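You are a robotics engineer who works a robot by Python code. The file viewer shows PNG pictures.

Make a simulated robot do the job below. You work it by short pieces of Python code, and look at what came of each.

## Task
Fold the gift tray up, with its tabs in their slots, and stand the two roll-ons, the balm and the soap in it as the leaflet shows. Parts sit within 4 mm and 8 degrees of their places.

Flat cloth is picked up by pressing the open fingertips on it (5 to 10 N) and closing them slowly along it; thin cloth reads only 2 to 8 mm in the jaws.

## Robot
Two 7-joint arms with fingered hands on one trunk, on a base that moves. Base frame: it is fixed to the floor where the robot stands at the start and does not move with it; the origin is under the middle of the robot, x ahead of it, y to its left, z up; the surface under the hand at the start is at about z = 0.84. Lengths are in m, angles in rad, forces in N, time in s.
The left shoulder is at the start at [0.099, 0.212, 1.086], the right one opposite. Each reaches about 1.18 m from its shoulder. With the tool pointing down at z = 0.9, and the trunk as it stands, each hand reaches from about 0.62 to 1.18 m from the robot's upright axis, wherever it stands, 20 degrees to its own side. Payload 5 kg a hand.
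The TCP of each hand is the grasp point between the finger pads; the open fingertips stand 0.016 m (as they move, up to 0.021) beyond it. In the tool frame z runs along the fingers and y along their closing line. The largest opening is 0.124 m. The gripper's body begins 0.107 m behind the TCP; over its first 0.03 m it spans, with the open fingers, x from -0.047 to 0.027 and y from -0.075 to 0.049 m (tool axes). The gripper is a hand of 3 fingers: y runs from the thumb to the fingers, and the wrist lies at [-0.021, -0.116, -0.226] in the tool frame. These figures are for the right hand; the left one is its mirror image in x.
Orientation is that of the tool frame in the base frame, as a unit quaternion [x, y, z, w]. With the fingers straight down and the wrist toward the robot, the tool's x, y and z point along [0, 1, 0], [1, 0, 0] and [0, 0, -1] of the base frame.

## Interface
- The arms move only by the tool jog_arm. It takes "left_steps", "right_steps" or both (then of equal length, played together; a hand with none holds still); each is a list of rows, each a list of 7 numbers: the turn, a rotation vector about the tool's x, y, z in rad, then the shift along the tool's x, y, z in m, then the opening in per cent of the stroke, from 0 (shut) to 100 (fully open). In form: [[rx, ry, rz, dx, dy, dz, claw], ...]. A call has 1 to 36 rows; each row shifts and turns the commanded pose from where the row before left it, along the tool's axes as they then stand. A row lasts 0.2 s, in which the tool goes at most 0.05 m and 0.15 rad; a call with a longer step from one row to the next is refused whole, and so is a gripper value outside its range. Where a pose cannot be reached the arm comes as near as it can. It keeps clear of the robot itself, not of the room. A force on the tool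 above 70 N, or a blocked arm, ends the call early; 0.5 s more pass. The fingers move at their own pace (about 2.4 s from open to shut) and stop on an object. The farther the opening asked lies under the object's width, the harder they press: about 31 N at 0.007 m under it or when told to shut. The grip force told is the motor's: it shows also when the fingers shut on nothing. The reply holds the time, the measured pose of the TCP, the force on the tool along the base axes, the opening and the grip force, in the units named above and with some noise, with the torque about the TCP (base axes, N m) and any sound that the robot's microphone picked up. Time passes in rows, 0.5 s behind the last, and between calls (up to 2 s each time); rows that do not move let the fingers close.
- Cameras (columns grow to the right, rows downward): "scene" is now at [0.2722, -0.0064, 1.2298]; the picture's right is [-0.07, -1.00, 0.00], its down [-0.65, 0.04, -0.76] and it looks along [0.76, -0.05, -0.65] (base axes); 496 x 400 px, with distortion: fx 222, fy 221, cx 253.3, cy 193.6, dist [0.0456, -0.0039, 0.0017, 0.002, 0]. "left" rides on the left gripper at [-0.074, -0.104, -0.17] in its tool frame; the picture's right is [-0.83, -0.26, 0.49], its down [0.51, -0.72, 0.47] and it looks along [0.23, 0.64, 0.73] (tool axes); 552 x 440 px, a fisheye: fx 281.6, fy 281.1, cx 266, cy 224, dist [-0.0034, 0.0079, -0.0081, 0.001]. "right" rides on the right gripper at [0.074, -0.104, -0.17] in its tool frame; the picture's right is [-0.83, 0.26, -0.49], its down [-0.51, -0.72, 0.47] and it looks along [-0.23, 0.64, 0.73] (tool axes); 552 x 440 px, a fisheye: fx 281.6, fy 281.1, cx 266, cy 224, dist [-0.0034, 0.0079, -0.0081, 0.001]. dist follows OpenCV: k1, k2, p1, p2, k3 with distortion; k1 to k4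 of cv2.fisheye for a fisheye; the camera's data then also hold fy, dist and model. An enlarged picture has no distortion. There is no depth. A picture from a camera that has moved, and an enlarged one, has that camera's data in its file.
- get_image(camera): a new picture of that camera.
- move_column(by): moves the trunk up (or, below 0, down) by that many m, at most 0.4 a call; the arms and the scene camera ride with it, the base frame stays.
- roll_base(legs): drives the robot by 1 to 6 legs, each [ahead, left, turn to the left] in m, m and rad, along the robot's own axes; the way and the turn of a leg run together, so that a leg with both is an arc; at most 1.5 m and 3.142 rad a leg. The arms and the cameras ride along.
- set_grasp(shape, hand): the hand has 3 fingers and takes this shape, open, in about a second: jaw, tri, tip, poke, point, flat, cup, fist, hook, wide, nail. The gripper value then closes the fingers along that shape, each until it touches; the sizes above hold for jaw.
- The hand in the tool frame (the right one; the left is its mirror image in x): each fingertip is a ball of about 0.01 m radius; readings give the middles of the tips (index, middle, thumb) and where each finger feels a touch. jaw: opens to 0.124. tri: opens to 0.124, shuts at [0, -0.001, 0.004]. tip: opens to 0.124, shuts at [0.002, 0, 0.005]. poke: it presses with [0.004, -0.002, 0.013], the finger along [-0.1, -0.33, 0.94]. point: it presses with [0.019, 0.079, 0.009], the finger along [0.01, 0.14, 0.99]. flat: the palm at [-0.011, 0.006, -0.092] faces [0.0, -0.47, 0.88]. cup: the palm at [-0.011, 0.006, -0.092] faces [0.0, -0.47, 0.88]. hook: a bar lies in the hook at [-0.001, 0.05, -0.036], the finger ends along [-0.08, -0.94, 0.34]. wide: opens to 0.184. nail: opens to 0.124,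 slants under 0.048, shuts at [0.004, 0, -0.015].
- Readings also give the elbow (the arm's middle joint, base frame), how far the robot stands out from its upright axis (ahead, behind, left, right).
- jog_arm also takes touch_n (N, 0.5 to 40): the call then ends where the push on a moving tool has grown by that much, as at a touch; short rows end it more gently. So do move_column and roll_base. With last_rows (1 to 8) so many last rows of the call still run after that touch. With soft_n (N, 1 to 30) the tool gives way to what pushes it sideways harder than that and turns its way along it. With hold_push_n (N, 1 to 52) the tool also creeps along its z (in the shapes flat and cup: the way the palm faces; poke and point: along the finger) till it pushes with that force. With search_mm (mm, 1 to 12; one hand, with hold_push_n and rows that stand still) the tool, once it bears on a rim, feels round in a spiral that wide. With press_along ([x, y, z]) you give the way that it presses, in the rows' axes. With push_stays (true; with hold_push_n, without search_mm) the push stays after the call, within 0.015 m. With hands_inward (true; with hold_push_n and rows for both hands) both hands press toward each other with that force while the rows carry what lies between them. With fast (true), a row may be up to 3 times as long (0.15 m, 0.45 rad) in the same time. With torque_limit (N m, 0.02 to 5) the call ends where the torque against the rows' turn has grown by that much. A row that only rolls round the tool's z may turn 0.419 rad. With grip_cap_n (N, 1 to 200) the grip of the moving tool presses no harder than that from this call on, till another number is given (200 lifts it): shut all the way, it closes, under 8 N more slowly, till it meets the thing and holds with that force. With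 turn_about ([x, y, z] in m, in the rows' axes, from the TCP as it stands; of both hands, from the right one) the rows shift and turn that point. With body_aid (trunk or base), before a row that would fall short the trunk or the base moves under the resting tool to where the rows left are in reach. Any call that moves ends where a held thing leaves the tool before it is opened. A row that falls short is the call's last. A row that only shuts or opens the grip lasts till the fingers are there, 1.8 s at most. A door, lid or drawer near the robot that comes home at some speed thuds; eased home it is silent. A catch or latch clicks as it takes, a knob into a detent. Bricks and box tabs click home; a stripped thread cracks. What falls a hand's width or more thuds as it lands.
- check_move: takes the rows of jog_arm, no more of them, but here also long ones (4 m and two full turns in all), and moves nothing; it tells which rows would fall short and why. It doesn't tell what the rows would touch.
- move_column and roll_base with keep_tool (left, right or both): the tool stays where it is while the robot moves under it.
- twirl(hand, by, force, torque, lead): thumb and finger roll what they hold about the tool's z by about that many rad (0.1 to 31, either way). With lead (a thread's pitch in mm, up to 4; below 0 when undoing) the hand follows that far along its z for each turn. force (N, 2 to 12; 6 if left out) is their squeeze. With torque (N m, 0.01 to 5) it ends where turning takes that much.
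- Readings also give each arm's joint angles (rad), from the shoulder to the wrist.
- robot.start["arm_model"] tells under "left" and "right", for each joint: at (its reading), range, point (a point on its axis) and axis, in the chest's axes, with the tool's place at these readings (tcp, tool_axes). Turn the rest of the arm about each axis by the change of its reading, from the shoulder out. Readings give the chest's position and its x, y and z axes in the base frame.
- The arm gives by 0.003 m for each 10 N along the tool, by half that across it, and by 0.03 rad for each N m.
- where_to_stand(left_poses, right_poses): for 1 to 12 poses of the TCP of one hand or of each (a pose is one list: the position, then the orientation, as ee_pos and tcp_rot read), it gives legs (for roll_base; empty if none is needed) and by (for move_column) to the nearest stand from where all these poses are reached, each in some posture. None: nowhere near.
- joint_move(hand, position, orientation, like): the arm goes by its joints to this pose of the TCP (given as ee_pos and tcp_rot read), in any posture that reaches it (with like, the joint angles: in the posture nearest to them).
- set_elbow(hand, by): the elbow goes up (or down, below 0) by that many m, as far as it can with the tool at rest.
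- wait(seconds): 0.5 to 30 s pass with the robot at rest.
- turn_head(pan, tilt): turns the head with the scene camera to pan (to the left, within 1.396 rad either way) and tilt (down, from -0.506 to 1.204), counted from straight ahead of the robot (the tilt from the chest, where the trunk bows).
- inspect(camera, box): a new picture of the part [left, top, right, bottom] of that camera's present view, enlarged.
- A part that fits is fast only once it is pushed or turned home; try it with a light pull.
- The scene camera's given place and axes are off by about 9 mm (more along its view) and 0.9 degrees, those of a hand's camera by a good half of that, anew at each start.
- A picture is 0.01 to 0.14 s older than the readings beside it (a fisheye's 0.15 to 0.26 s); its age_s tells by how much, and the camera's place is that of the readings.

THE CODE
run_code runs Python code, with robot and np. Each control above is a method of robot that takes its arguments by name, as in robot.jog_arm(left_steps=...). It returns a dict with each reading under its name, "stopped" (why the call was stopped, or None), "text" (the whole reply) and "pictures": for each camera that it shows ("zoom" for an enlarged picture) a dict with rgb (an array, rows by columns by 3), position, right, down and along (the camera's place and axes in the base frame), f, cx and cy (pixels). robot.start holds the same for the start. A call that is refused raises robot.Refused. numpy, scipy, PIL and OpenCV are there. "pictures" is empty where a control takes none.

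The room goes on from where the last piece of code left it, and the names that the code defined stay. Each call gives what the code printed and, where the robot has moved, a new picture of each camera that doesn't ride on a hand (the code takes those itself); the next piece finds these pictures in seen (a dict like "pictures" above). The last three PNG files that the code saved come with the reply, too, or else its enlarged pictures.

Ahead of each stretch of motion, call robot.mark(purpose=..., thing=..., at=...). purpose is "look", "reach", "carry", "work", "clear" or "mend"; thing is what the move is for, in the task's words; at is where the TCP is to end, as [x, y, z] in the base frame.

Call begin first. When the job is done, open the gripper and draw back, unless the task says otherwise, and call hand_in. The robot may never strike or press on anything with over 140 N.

Request:
begin()

```text
The code runs in /workdir/runs/start0.
t: 0.0
left_ee_pos: [0.7113, 0.2913, 1.0764]
left_tcp_rot: [0.707, 0.707, 0.0, 0.001]
left_force: [-0.3, 0.6, 0.5]
left_wrist_torque: [0.01, 0.03, 0.01]
left_opening: 0.1235
left_grasp_force: 0.0
left_shape: jaw
left_fingertips: [[-0.0092, 0.0713, 0.0037], [0.0158, 0.0717, 0.0048], [0.0002, -0.0715, 0.0021]]
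left_joint angles: [1.74, 0.785, -0.4, 2.023, 0.99, -2.011, 0.663]
left_elbow: [0.4256, 0.5421, 0.9633]
right_ee_pos: [0.6277, -0.2615, 1.0572]
right_tcp_rot: [0.707, 0.707, 0.0, -0.001]
right_force: [0.5, -0.4, 0.1]
right_wrist_torque: [0.01, -0.01, 0.0]
right_opening: 0.1238
right_grasp_force: 0.1
right_shape: jaw
right_fingertips: [[0.0092, 0.0715, 0.0036], [-0.0168, 0.0713, 0.0056], [0.0007, -0.0719, 0.0021]]
right_joint angles: [1.815, 0.99, -0.574, 2.25, -1.941, 1.904, -2.211]
right_elbow: [0.3683, -0.5995, 1.0081]
trunk travel left (down, up): [-0.275, 0.288]
robot x, y, heading: [-0.0043, 0.0004, -0.001]
stands out: [0.807, 0.297, 0.637, 0.696]
chest position: [0.0835, 0.0002, 1.098]
chest axes: [[0.8074, 0.0, -0.59], [0.0, 1.0, 0.0], [0.59, 0.0, 0.8074]]
head pan, tilt: [-0.068, 0.703]
at 0 s; pictures: scene
```

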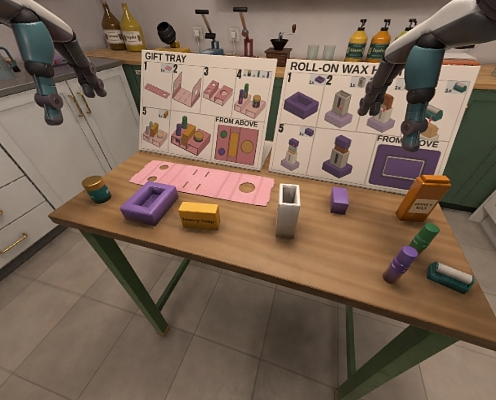

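```python
from PIL import Image
import cv2
def sv(p,name):
    Image.fromarray(np.asarray(p['rgb']).astype(np.uint8)).save(name)
r=robot.inspect(camera="scene", box=[135,45,275,175])
print(r['text']); print({k:v for k,v in r['pictures']['zoom'].items() if k!='rgb'}, r['pictures']['zoom']['rgb'].shape)
sv(r['pictures']['zoom'],'a.png')
r=robot.inspect(camera="scene", box=[110,140,290,240])
sv(r['pictures']['zoom'],'b.png')
print(robot.start.keys())
print(robot.start['arm_model'])
```

```text
3.07 times; it has an f, cx and cy of its own
{'position': array([ 0.2722, -0.0064,  1.2298]), 'right': array([-0.0682, -0.9977,  0.    ]), 'down': array([-0.6457,  0.0441, -0.7623]), 'along': array([ 0.7605, -0.052 , -0.6472]), 'f': 682.6, 'cx': 394.9, 'cy': 451.3, 'age_s': 0.05} (394, 496, 3)
dict_keys(['stopped', 'text', 't', 'left_ee_pos', 'left_tcp_rot', 'left_force', 'left_wrist_torque', 'left_opening', 'left_grasp_force', 'left_shape', 'left_fingertips', 'left_joint angles', 'left_elbow', 'right_ee_pos', 'right_tcp_rot', 'right_force', 'right_wrist_torque', 'right_opening', 'right_grasp_force', 'right_shape', 'right_fingertips', 'right_joint angles', 'right_elbow', 'trunk travel left (down, up)', 'robot x, y, heading', 'stands out', 'chest position', 'chest axes', 'head pan, tilt', 'pictures', 'arm_model'])
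{'left': {'at': [1.74079, 0.78505, -0.40055, 2.02231, 0.98978, -2.0101, 0.6627], 'range': [[-1.15192, 2.96706], [-0.40143, 2.56563], [-2.56563, 2.56563], [0.03491, 2.51327], [-2.86234, 2.86234], [-2.00713, 2.00713], [-3.00197, 3.00197]], 'point': [[0.02, 0.1279, 0.0], [0.02, 0.2117, 0.0], [0.12, 0.3132, 0.0172], [0.3577, 0.54, 0.0915], [0.3537, 0.4799, 0.2243], [0.2937, 0.3127, 0.4664], [0.3463, 0.3127, 0.4505]], 'axis': [[0.0, -1.0, 0.0], [-0.1693, 0.0, 0.9856], [-0.6971, -0.7069, -0.1197], [0.7075, -0.6514, -0.2741], [0.2, 0.5566, -0.8063], [-0.1783, -0.7886, -0.5886], [-0.9571, 0.0, 0.2899]], 'slides': [False, False, False, False, False, False, False], 'tcp': [0.5202, 0.2914, 0.3527], 'tool_axes': [[-0.0001, 1.0, -0.0003], [0.8075, 0.0003, 0.5899], [0.5899, -0.0002, -0.8075]]}, 'right': {'at': [1.81584, 0.98978, -0.57456, 2.25008, -1.94028, 1.90468, -2.21203], 'range': [[-1.15192, 2.96706], [-0.40143, 2.56563], [-2.56563, 2.56563], [0.03491, 2.51327], [-2.86234, 2.86234], [-2.00713, 2.00713], [-3.00197, 3.00197]], 'point': [[0.02, -0.128, 0.0], [0.02, -0.2117, 0.0], [0.0964, -0.3317, 0.0191], [0.2832, -0.6009, 0.0969], [0.2823, -0.5105, 0.2113], [0.2372, -0.2831, 0.4022], [0.2898, -0.2832, 0.3863]], 'axis': [[0.0, -1.0, 0.0], [0.2426, 0.0, -0.9701], [0.5325, -0.8359, 0.1332], [-0.8126, -0.4607, 0.357], [-0.1501, 0.7572, 0.6356], [-0.2318, 0.5981, -0.7672], [0.9572, -0.0001, -0.2893]], 'slides': [False, False, False, False, False, False, False], 'tcp': [0.4638, -0.2618, 0.2885], 'tool_axes': [[0.0, 1.0, -0.0003], [0.8071, 0.0001, 0.5904], [0.5904, -0.0002, -0.8071]]}}
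at 0 s; pictures: a.png, b.png
```

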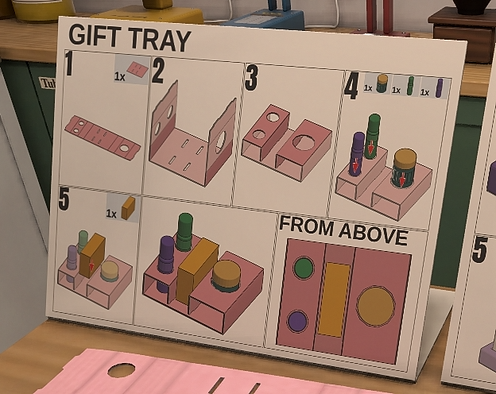

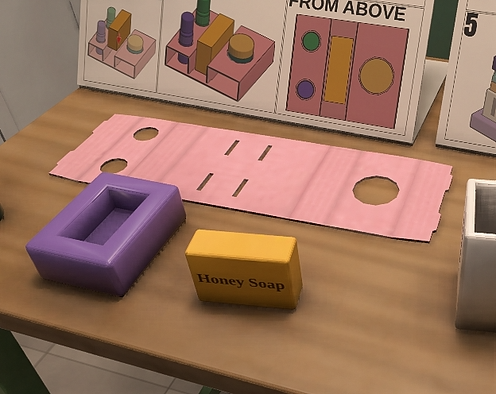

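```python
def zoom(cam,box,name,scale=2):
    r=robot.inspect(camera=cam, box=box)
    p=r['pictures']['zoom']
    im=Image.fromarray(np.asarray(p['rgb']).astype(np.uint8))
    if scale!=1: im=im.resize((im.width*scale,im.height*scale),Image.LANCZOS)
    im.save(name)
    return p
z1=zoom("scene",[138,55,210,115],'a.png')
z2=zoom("scene",[195,58,272,118],'b.png')
z3=zoom("scene",[135,100,270,172],'c.png')
```

```text
at 0 s; pictures: a.png, b.png, c.png
```

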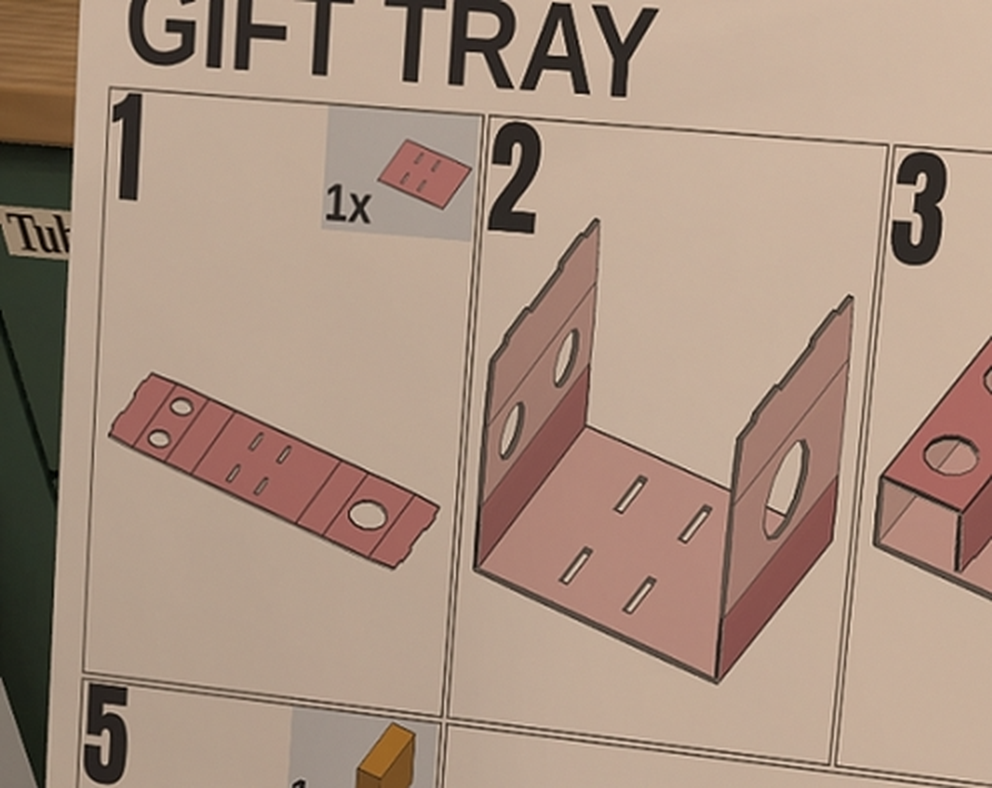

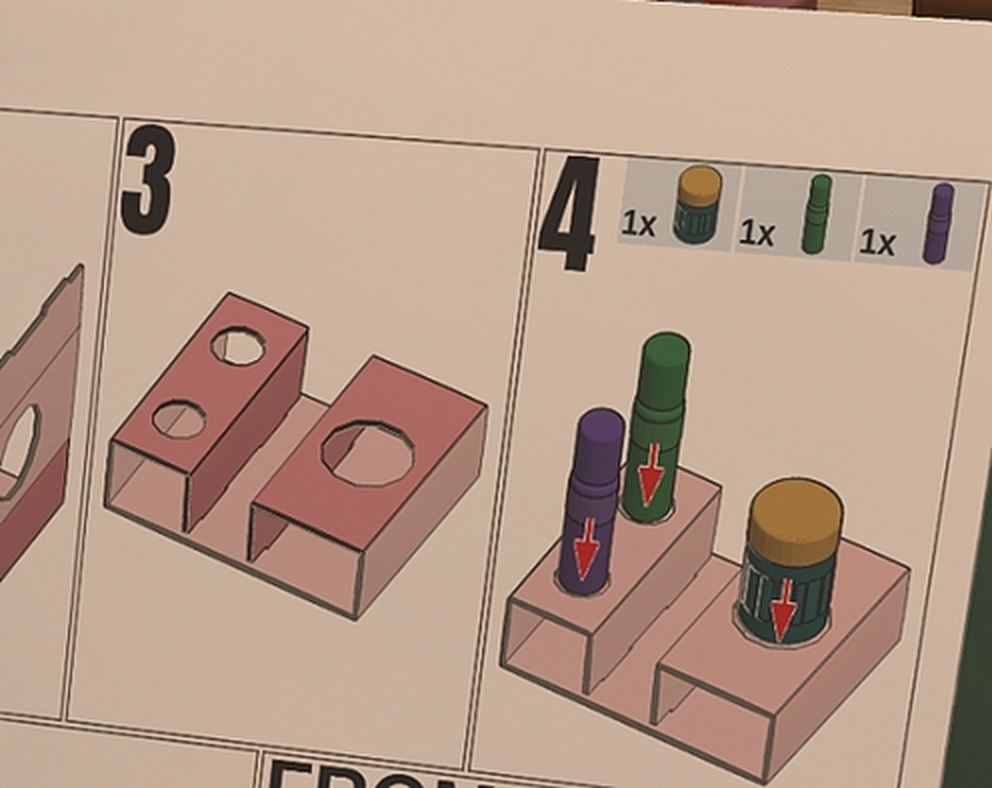

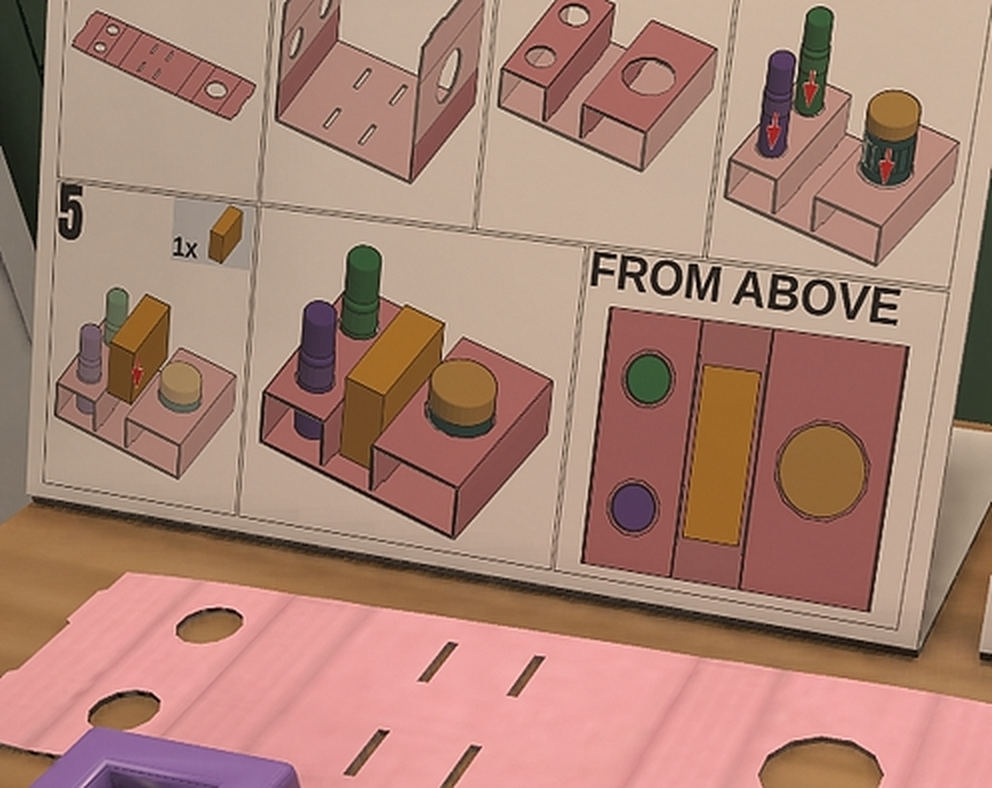

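```python
z4=zoom("scene",[122,150,282,215],'a.png')
L=robot.get_image(camera="left")['pictures']['left']; sv(L,'b.png')
R=robot.get_image(camera="right")['pictures']['right']; sv(R,'c.png')
print({k:v for k,v in L.items() if k!='rgb'})
print({k:v for k,v in robot.start['pictures']['scene'].items() if k!='rgb'})
```

```text
{'position': array([0.6074, 0.2175, 1.2467]), 'right': array([-0.2614, -0.8301, -0.4925]), 'down': array([-0.7213,  0.5071, -0.4718]), 'along': array([ 0.6413,  0.2319, -0.7314]), 'f': 281.6, 'cx': 266.0, 'cy': 224.0, 'fy': 281.1, 'dist': array([-0.0034,  0.0079, -0.0081,  0.001 ]), 'model': 'fisheye', 'age_s': 0.183}
{'position': array([ 0.2722, -0.0064,  1.2298]), 'right': array([-0.0682, -0.9977,  0.    ]), 'down': array([-0.6457,  0.0441, -0.7623]), 'along': array([ 0.7605, -0.052 , -0.6472]), 'f': 222.0, 'cx': 253.3, 'cy': 193.6, 'fy': 221.0, 'dist': array([ 0.0456, -0.0039,  0.0017,  0.002 ,  0.    ]), 'model': 'radial', 'age_s': 0.05}
at 0 s; pictures: a.png, b.png, c.png
```

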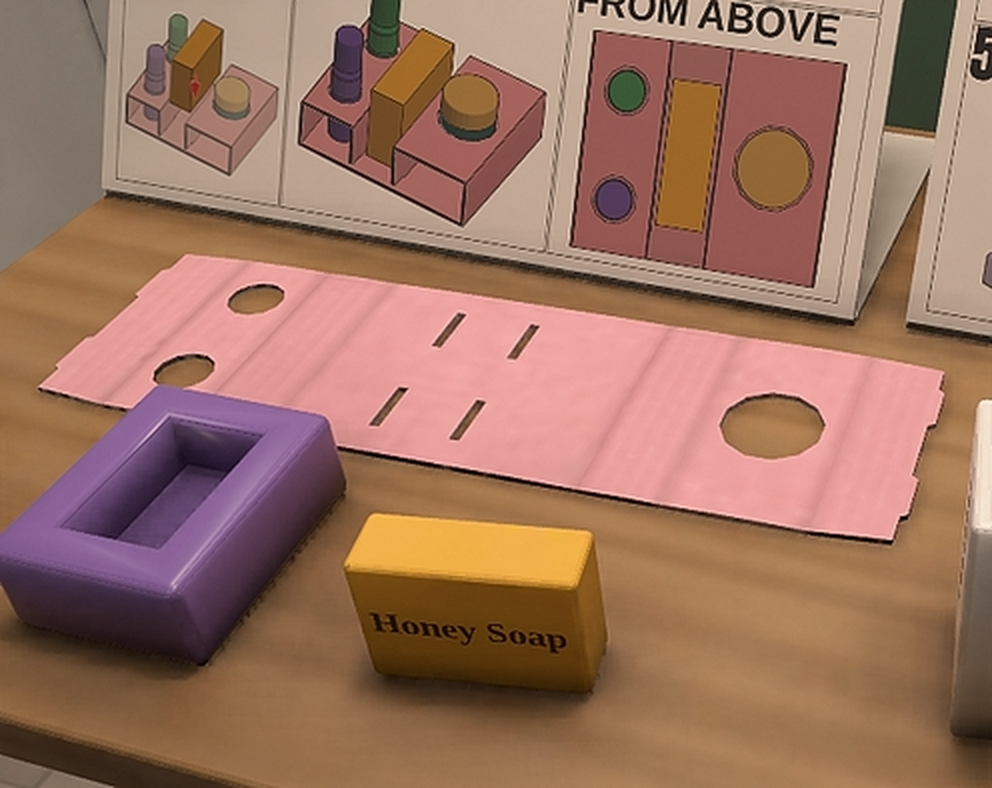

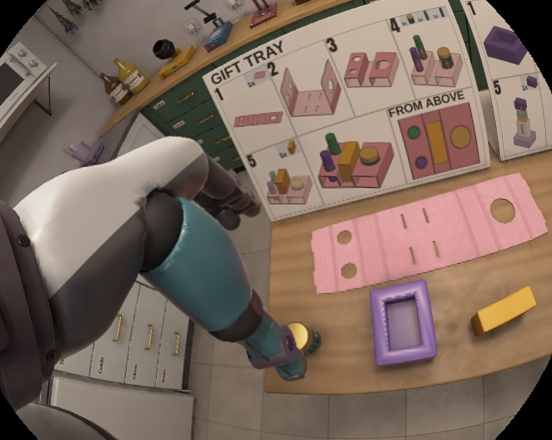

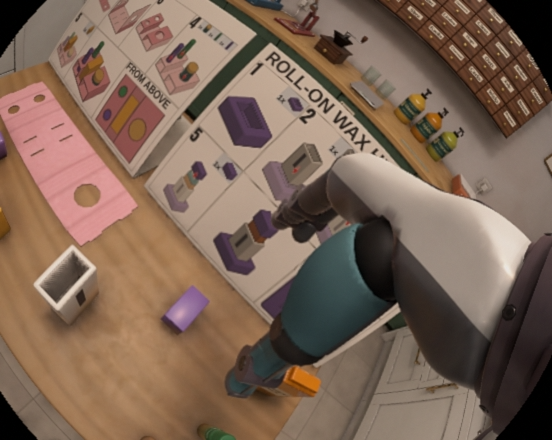

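```python
zl=zoom("left",[300,160,552,330],'a.png')
zr=zoom("right",[0,70,170,260],'b.png')
zs=zoom("scene",[340,160,496,310],'c.png')
for z in (zl,zr,zs): print({k:v for k,v in z.items() if k!='rgb'})
```

```text
{'position': array([0.6074, 0.2175, 1.2467]), 'right': array([-0.2614, -0.8301, -0.4925]), 'down': array([-0.7213,  0.5071, -0.4718]), 'along': array([ 0.6413,  0.2319, -0.7314]), 'f': 331.0, 'cx': -40.4, 'cy': 228.2, 'age_s': 0.183}
{'position': array([ 0.5254, -0.1891,  1.2281]), 'right': array([ 0.2623, -0.8299,  0.4924]), 'down': array([-0.7214, -0.5076, -0.4711]), 'along': array([ 0.6409, -0.2316, -0.7318]), 'f': 414.7, 'cx': 699.8, 'cy': 439.4, 'age_s': 0.191}
{'position': array([ 0.2722, -0.0064,  1.2298]), 'right': array([-0.0682, -0.9977,  0.    ]), 'down': array([-0.6457,  0.0441, -0.7623]), 'along': array([ 0.7605, -0.052 , -0.6472]), 'f': 591.9, 'cx': -172.7, 'cy': 89.3, 'age_s': 0.05}
at 0 s; pictures: a.png, b.png, c.png
```

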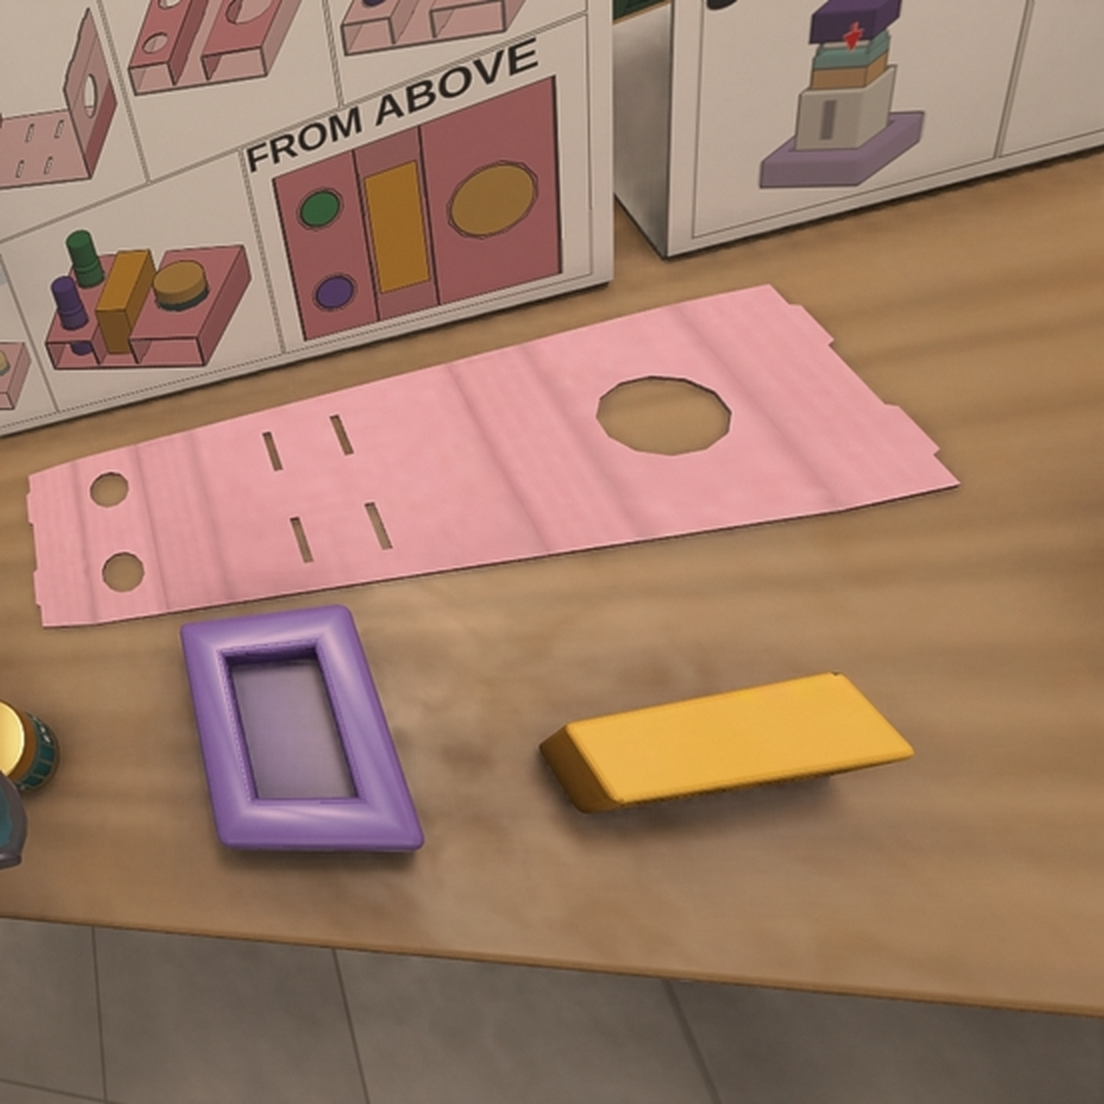

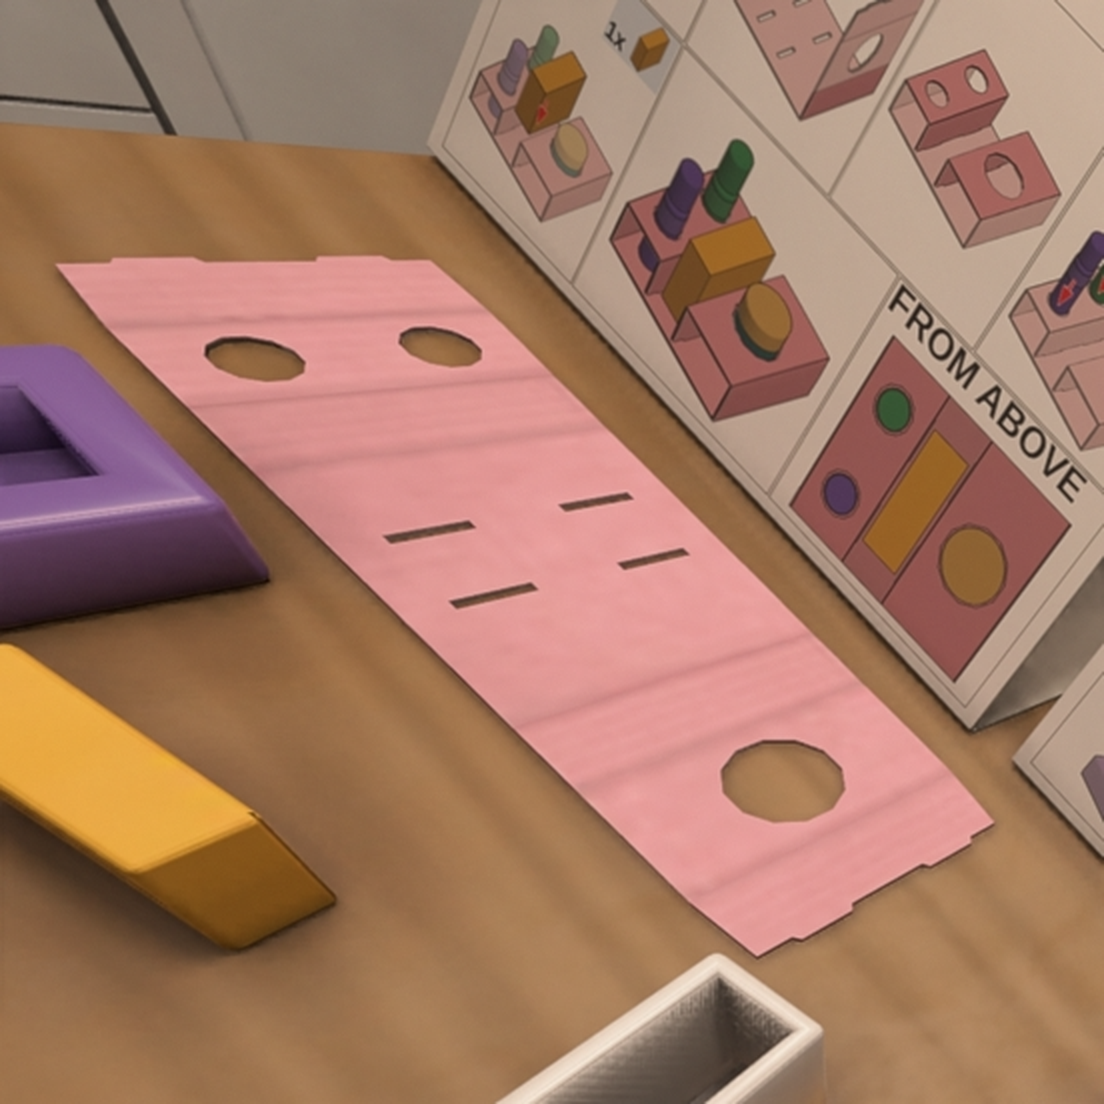

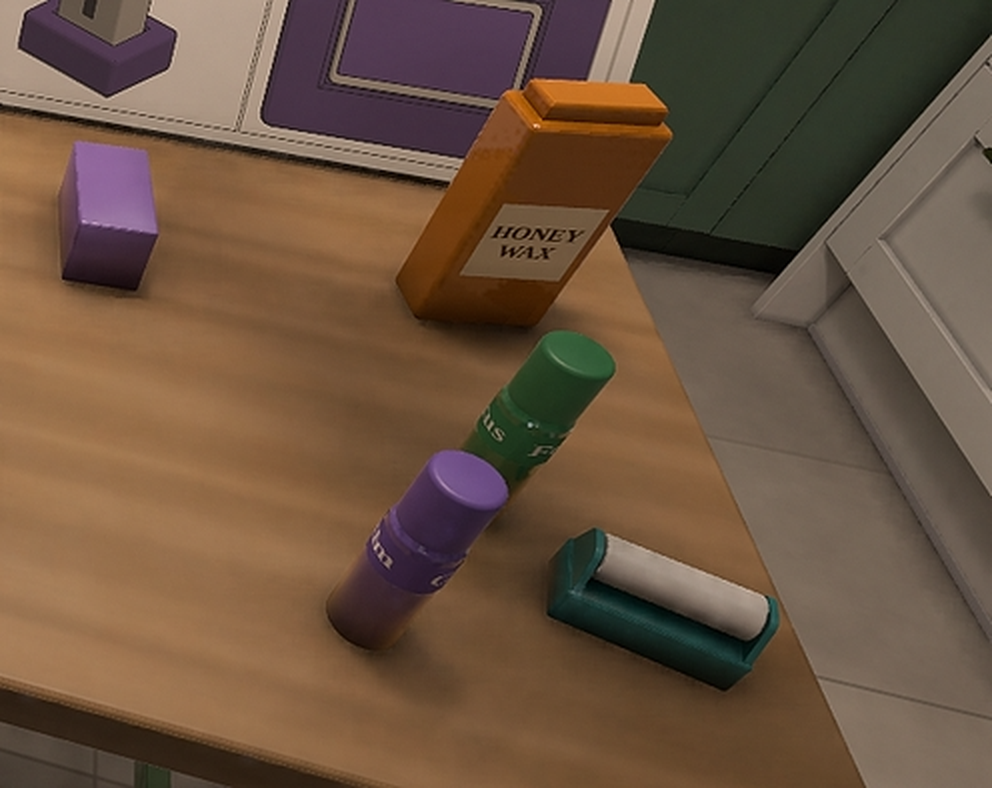

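```python
from scipy.spatial.transform import Rotation as Rot
from scipy.optimize import least_squares
np.set_printoptions(precision=4,suppress=True,linewidth=150)
def camR(p): return np.array([p['right'],p['down'],p['along']]).T
def ray(p,u,v,s=1):
    u=(u+0.5)/s-0.5; v=(v+0.5)/s-0.5
    fy=p.get('fy',p['f'])
    if 'dist' in p:
        K=np.array([[p['f'],0,p['cx']],[0,fy,p['cy']],[0,0,1.]])
        if p['model']=='fisheye':
            xd=np.array([(u-p['cx'])/p['f'],(v-p['cy'])/fy]); td=np.linalg.norm(xd); k=p['dist']; t=td
            for i in range(20): t=td/(1+k[0]*t**2+k[1]*t**4+k[2]*t**6+k[3]*t**8)
            d=np.r_[xd/max(td,1e-9)*np.sin(t),np.cos(t)]
        else:
            x=cv2.undistortPoints(np.array([[[u,v]]],float),K,np.array(p['dist']))[0,0]; d=np.r_[x,1]
    else: d=np.array([(u-p['cx'])/p['f'],(v-p['cy'])/fy,1])
    d=camR(p)@d
    return np.array(p['position']),d/np.linalg.norm(d)
def proj(p,X,s=1):
    X=np.atleast_2d(X); c=(X-np.array(p['position']))@camR(p); fy=p.get('fy',p['f'])
    if 'dist' in p and p['model']=='fisheye':
        r=np.linalg.norm(c[:,:2],axis=1); t=np.arctan2(r,c[:,2]); k=p['dist']
        td=t*(1+k[0]*t**2+k[1]*t**4+k[2]*t**6+k[3]*t**8); x=c[:,:2]*(td/np.maximum(r,1e-9))[:,None]
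    elif 'dist' in p:
        x=cv2.projectPoints(c,np.zeros(3),np.zeros(3),np.eye(3),np.array(p['dist']))[0][:,0]
    else: x=c[:,:2]/c[:,2:]
    uv=x*[p['f'],fy]+[p['cx'],p['cy']]
    return (uv+0.5)*s-0.5
def onz(p,u,v,z,s=2):
    o,d=ray(p,u,v,s); return o+d*(z-o[2])/d[2]
def tri(rs):
    A=np.zeros((3,3));b=np.zeros(3)
    for o,d in rs:
        M=np.eye(3)-np.outer(d,d);A+=M;b+=M@o
    X=np.linalg.solve(A,b)
    return X,[round(float(np.linalg.norm(np.cross(X-o,d))*1000),1) for o,d in rs]
names=['FL','NL','FR','NR','hF','hN','hB','sFL','sFR','sNL','sNR']
ps=[(187,254),(39,388),(944,371),(892,540),(256,299),(184,371),(772,426),(449,330),(523,342),(388,406),(467,420)]
pl=[(29,475),(43,626),(769,285),(959,484),(109,489),(123,572),(663,415),(273,451),(342,435),(301,540),(378,526)]
pr=[(430,261),(56,265),(993,824),(757,956),(440,346),(255,358),(783,781),(596,502),(654,559),(429,532),(494,596)]
for n,a,b,c in zip(names,ps,pl,pr):
    X,e=tri([ray(z4,*a,2),ray(zl,*b,2),ray(zr,*c,2)])
    X2,e2=tri([ray(zl,*b,2),ray(zr,*c,2)])
    print(n,X,e,X2,e2, onz(z4,*a,0.842)[:2],onz(zl,*b,0.842)[:2],onz(zr,*c,0.842)[:2])
```

```text
FL [0.8829 0.2651 0.8522] [10.5, 4.3, 12.0] [0.8898 0.2721 0.8353] [4.8, 4.8] [0.9203 0.2786] [0.8909 0.2708] [0.8773 0.262 ]
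NL [0.7765 0.3001 0.8521] [9.4, 4.0, 11.7] [0.7806 0.3083 0.8348] [4.7, 4.7] [0.8063 0.3148] [0.7825 0.3062] [0.7707 0.2978]
FR [ 0.7643 -0.0991  0.8481] [11.1, 5.9, 11.8] [ 0.7664 -0.1015  0.8328] [5.2, 5.2] [ 0.7909 -0.1034] [ 0.7683 -0.0972] [ 0.755  -0.1032]
NR [ 0.6578 -0.0638  0.8481] [9.7, 6.0, 11.0] [ 0.657  -0.0653  0.8339] [5.1, 5.1] [ 0.6783 -0.0663] [ 0.6609 -0.0615] [ 0.6491 -0.0673]
hF [0.8409 0.2218 0.8516] [10.1, 4.3, 11.6] [0.8459 0.227  0.8359] [4.8, 4.8] [0.8746 0.2324] [0.8477 0.2261] [0.8351 0.2189]
hN [0.7845 0.2401 0.8519] [9.8, 4.2, 11.5] [0.7882 0.2459 0.8356] [4.5, 4.5] [0.8152 0.2517] [0.7901 0.2448] [0.7788 0.2377]
hB [ 0.7305 -0.0202  0.8488] [10.2, 5.3, 11.3] [ 0.7314 -0.0209  0.8348] [5.0, 5.0] [ 0.7553 -0.0212] [ 0.7343 -0.0187] [ 0.7222 -0.0239]
sFL [0.8099 0.1267 0.8502] [10.5, 4.5, 11.6] [0.8133 0.1292 0.8354] [4.8, 4.8] [0.8406 0.1323] [0.8151 0.1294] [0.8028 0.1229]
sFR [0.7988 0.0916 0.8495] [10.6, 4.6, 11.4] [0.8016 0.0933 0.8349] [4.6, 4.6] [0.828  0.0954] [0.8032 0.094 ] [0.7912 0.0874]
sNL [0.7538 0.1457 0.8503] [10.3, 4.7, 11.7] [0.7558 0.1487 0.8349] [4.8, 4.8] [0.7817 0.152 ] [0.7582 0.1487] [0.7464 0.1419]
sNR [0.7424 0.1103 0.8497] [10.3, 4.7, 11.6] [0.7438 0.1123 0.8348] [4.8, 4.8] [0.7689 0.115 ] [0.7463 0.1129] [0.7346 0.1063]
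at 0 s; pictures: none, as the robot has not moved
```

```python
za=zoom("scene",[235,165,285,212],'a.png')
zb=zoom("scene",[122,153,176,196],'b.png')
zc=zoom("right",[65,175,145,255],'c.png')
```

```text
at 0 s; pictures: a.png, b.png, c.png
```

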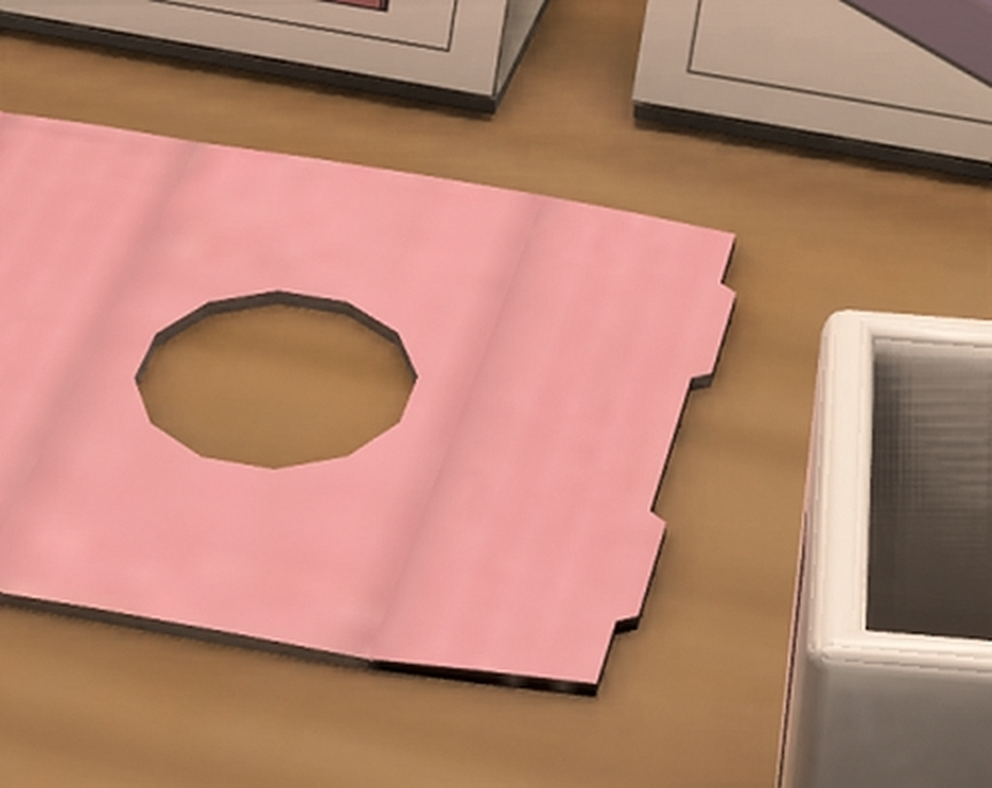

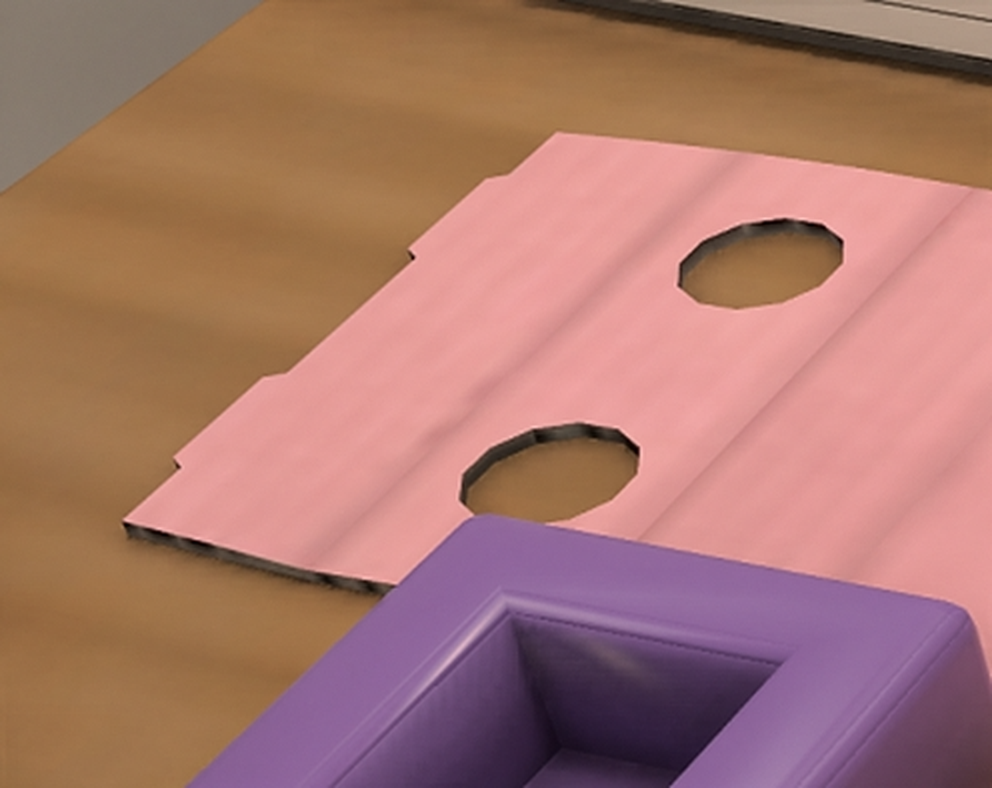

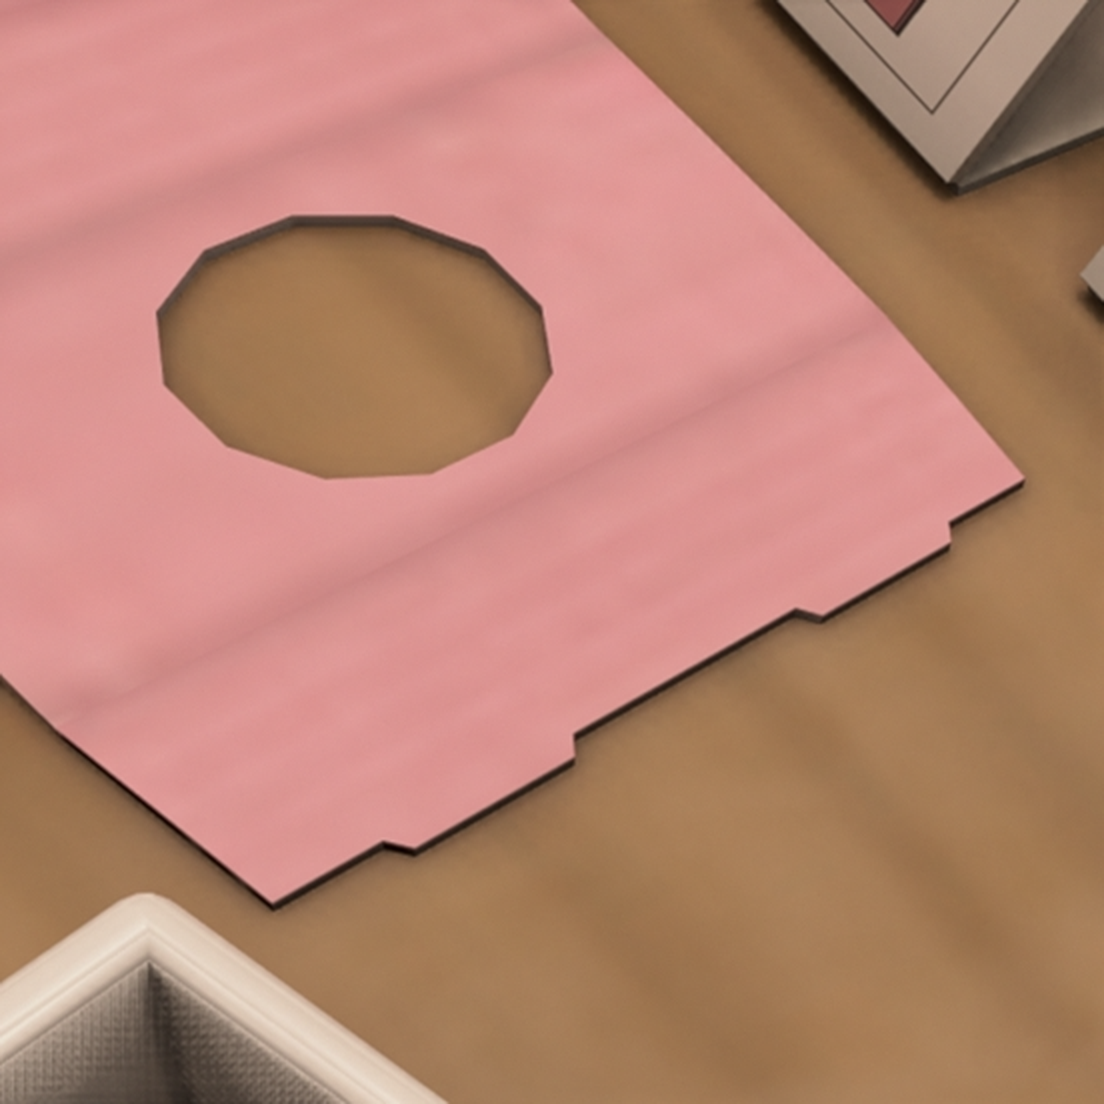

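```python
S0=robot.get_image(camera="scene")['pictures']['scene']
SIG={'scene':(np.array([.004,.004,.008]),np.radians(.55)),'left':(np.array([.003,.003,.004]),np.radians(.32)),'right':(np.array([.003,.003,.004]),np.radians(.32))}
CAL={k:np.zeros(6) for k in SIG}
def fix(p,cam,c=None):
    c=CAL[cam] if c is None else c
    Rm=camR(p); q=dict(p); q['position']=np.array(p['position'])+Rm@c[:3]
    R2=Rm@Rot.from_rotvec(c[3:]).as_matrix(); q['right'],q['down'],q['along']=R2.T
    return q
obs=[]
for i,(a,b,c) in enumerate(zip(ps,pl,pr)):
    obs+=[('scene',z4,i,a),('left',zl,i,b),('right',zr,i,c)]
X0=np.array([onz(zl,*b,0.84)[:2] for b in pl])
def res(x):
    cs={'scene':x[:6],'left':x[6:12],'right':x[12:18]}; z=x[18]; P=x[19:].reshape(-1,2); r=[]
    for cam,p,i,uv in obs: r+=list((proj(fix(p,cam,cs[cam]),np.r_[P[i],z],2)[0]-uv)/1.0)
    for k in cs: r+=list(cs[k][:3]/SIG[k][0])+list(cs[k][3:]/SIG[k][1])
    r.append((z-0.842)/0.004)
    return np.array(r)
s=least_squares(res,np.r_[np.zeros(18),0.842,X0.ravel()],x_scale=0.001)
x=s.x; print(np.sqrt(np.mean(s.fun[:66]**2)), s.fun[66:], x[18])
CAL={'scene':x[:6],'left':x[6:12],'right':x[12:18]}; print(CAL)
P=x[19:].reshape(-1,2); print(dict(zip(names,P)))
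cov=np.linalg.inv(s.jac.T@s.jac); print(np.sqrt(np.diag(cov))[18:25])
ZT=x[18]
uu=(P[2]+P[3]-P[0]-P[1]); uu/=np.linalg.norm(uu); U=np.r_[uu,0]; V=np.cross([0,0,1],U); O=np.r_[P[7:].mean(0),ZT]
print(U,V,O,np.degrees(np.arctan2(V[1],V[0])))
for n,p in zip(names,P): print(n, ((np.r_[p,ZT]-O)@U*1000).round(1), ((np.r_[p,ZT]-O)@V*1000).round(1))
def rect(p,O,U,V,ur,vr,k=2500):
    us=np.arange(ur[0],ur[1],1/k); vs=np.arange(vr[1],vr[0],-1/k)
    G=O+us[None,:,None]*U+vs[:,None,None]*V
    uv=proj(p,G.reshape(-1,3)).reshape(len(vs),len(us),2).astype(np.float32)
    return cv2.remap(np.asarray(p['rgb']).astype(np.uint8),uv[...,0],uv[...,1],cv2.INTER_CUBIC)
ims=[rect(fix(p,c),O,U,V,(-0.2,0.25),(-0.08,0.08)) for p,c in((z4,'scene'),(zl,'left'),(zr,'right'))]
Image.fromarray(np.vstack(ims)).save('a.png')
Image.fromarray(rect(fix(S0,'scene'),O,U,V,(-0.35,0.65),(-0.35,0.2),1100)).save('b.png')
```

```text
0.3406257899345647 [ 0.411   1.9762  0.0486 -1.3335  0.0029  0.0278  0.2705  0.1459 -0.6286 -0.1953  1.3417  0.3501  0.3527 -1.6709  0.3011  0.6017  0.2372  0.1991
  0.271 ] 0.8430838601187154
{'scene': array([ 0.0016,  0.0079,  0.0004, -0.0128,  0.    ,  0.0003]), 'left': array([ 0.0008,  0.0004, -0.0025, -0.0011,  0.0075,  0.002 ]), 'right': array([ 0.0011, -0.005 ,  0.0012,  0.0034,  0.0013,  0.0011])}
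{'FL': array([0.8857, 0.2666]), 'NL': array([0.7781, 0.3024]), 'FR': array([ 0.7627, -0.1009]), 'NR': array([ 0.6556, -0.0652]), 'hF': array([0.8427, 0.2227]), 'hN': array([0.786 , 0.2415]), 'hB': array([ 0.729 , -0.0217]), 'sFL': array([0.8102, 0.1261]), 'sFR': array([0.7985, 0.0906]), 'sNL': array([0.7537, 0.1454]), 'sNR': array([0.7418, 0.1096])}
[0.0031 0.0041 0.0033 0.0035 0.0034 0.0032 0.0025]
[-0.3168 -0.9485  0.    ] [ 0.9485 -0.3168  0.    ] [0.776  0.1179 0.8431] -18.469247833904422
FL -175.8 56.9
NL -175.6 -56.5
FR 211.8 56.6
NR 211.9 -56.2
hF -120.5 30.0
hN -120.4 -29.7
hB 147.4 -0.4
sFL -18.6 29.8
sFR 18.8 29.9
sNL -19.0 -29.9
sNR 18.7 -29.9
at 0 s; pictures: a.png, b.png
```

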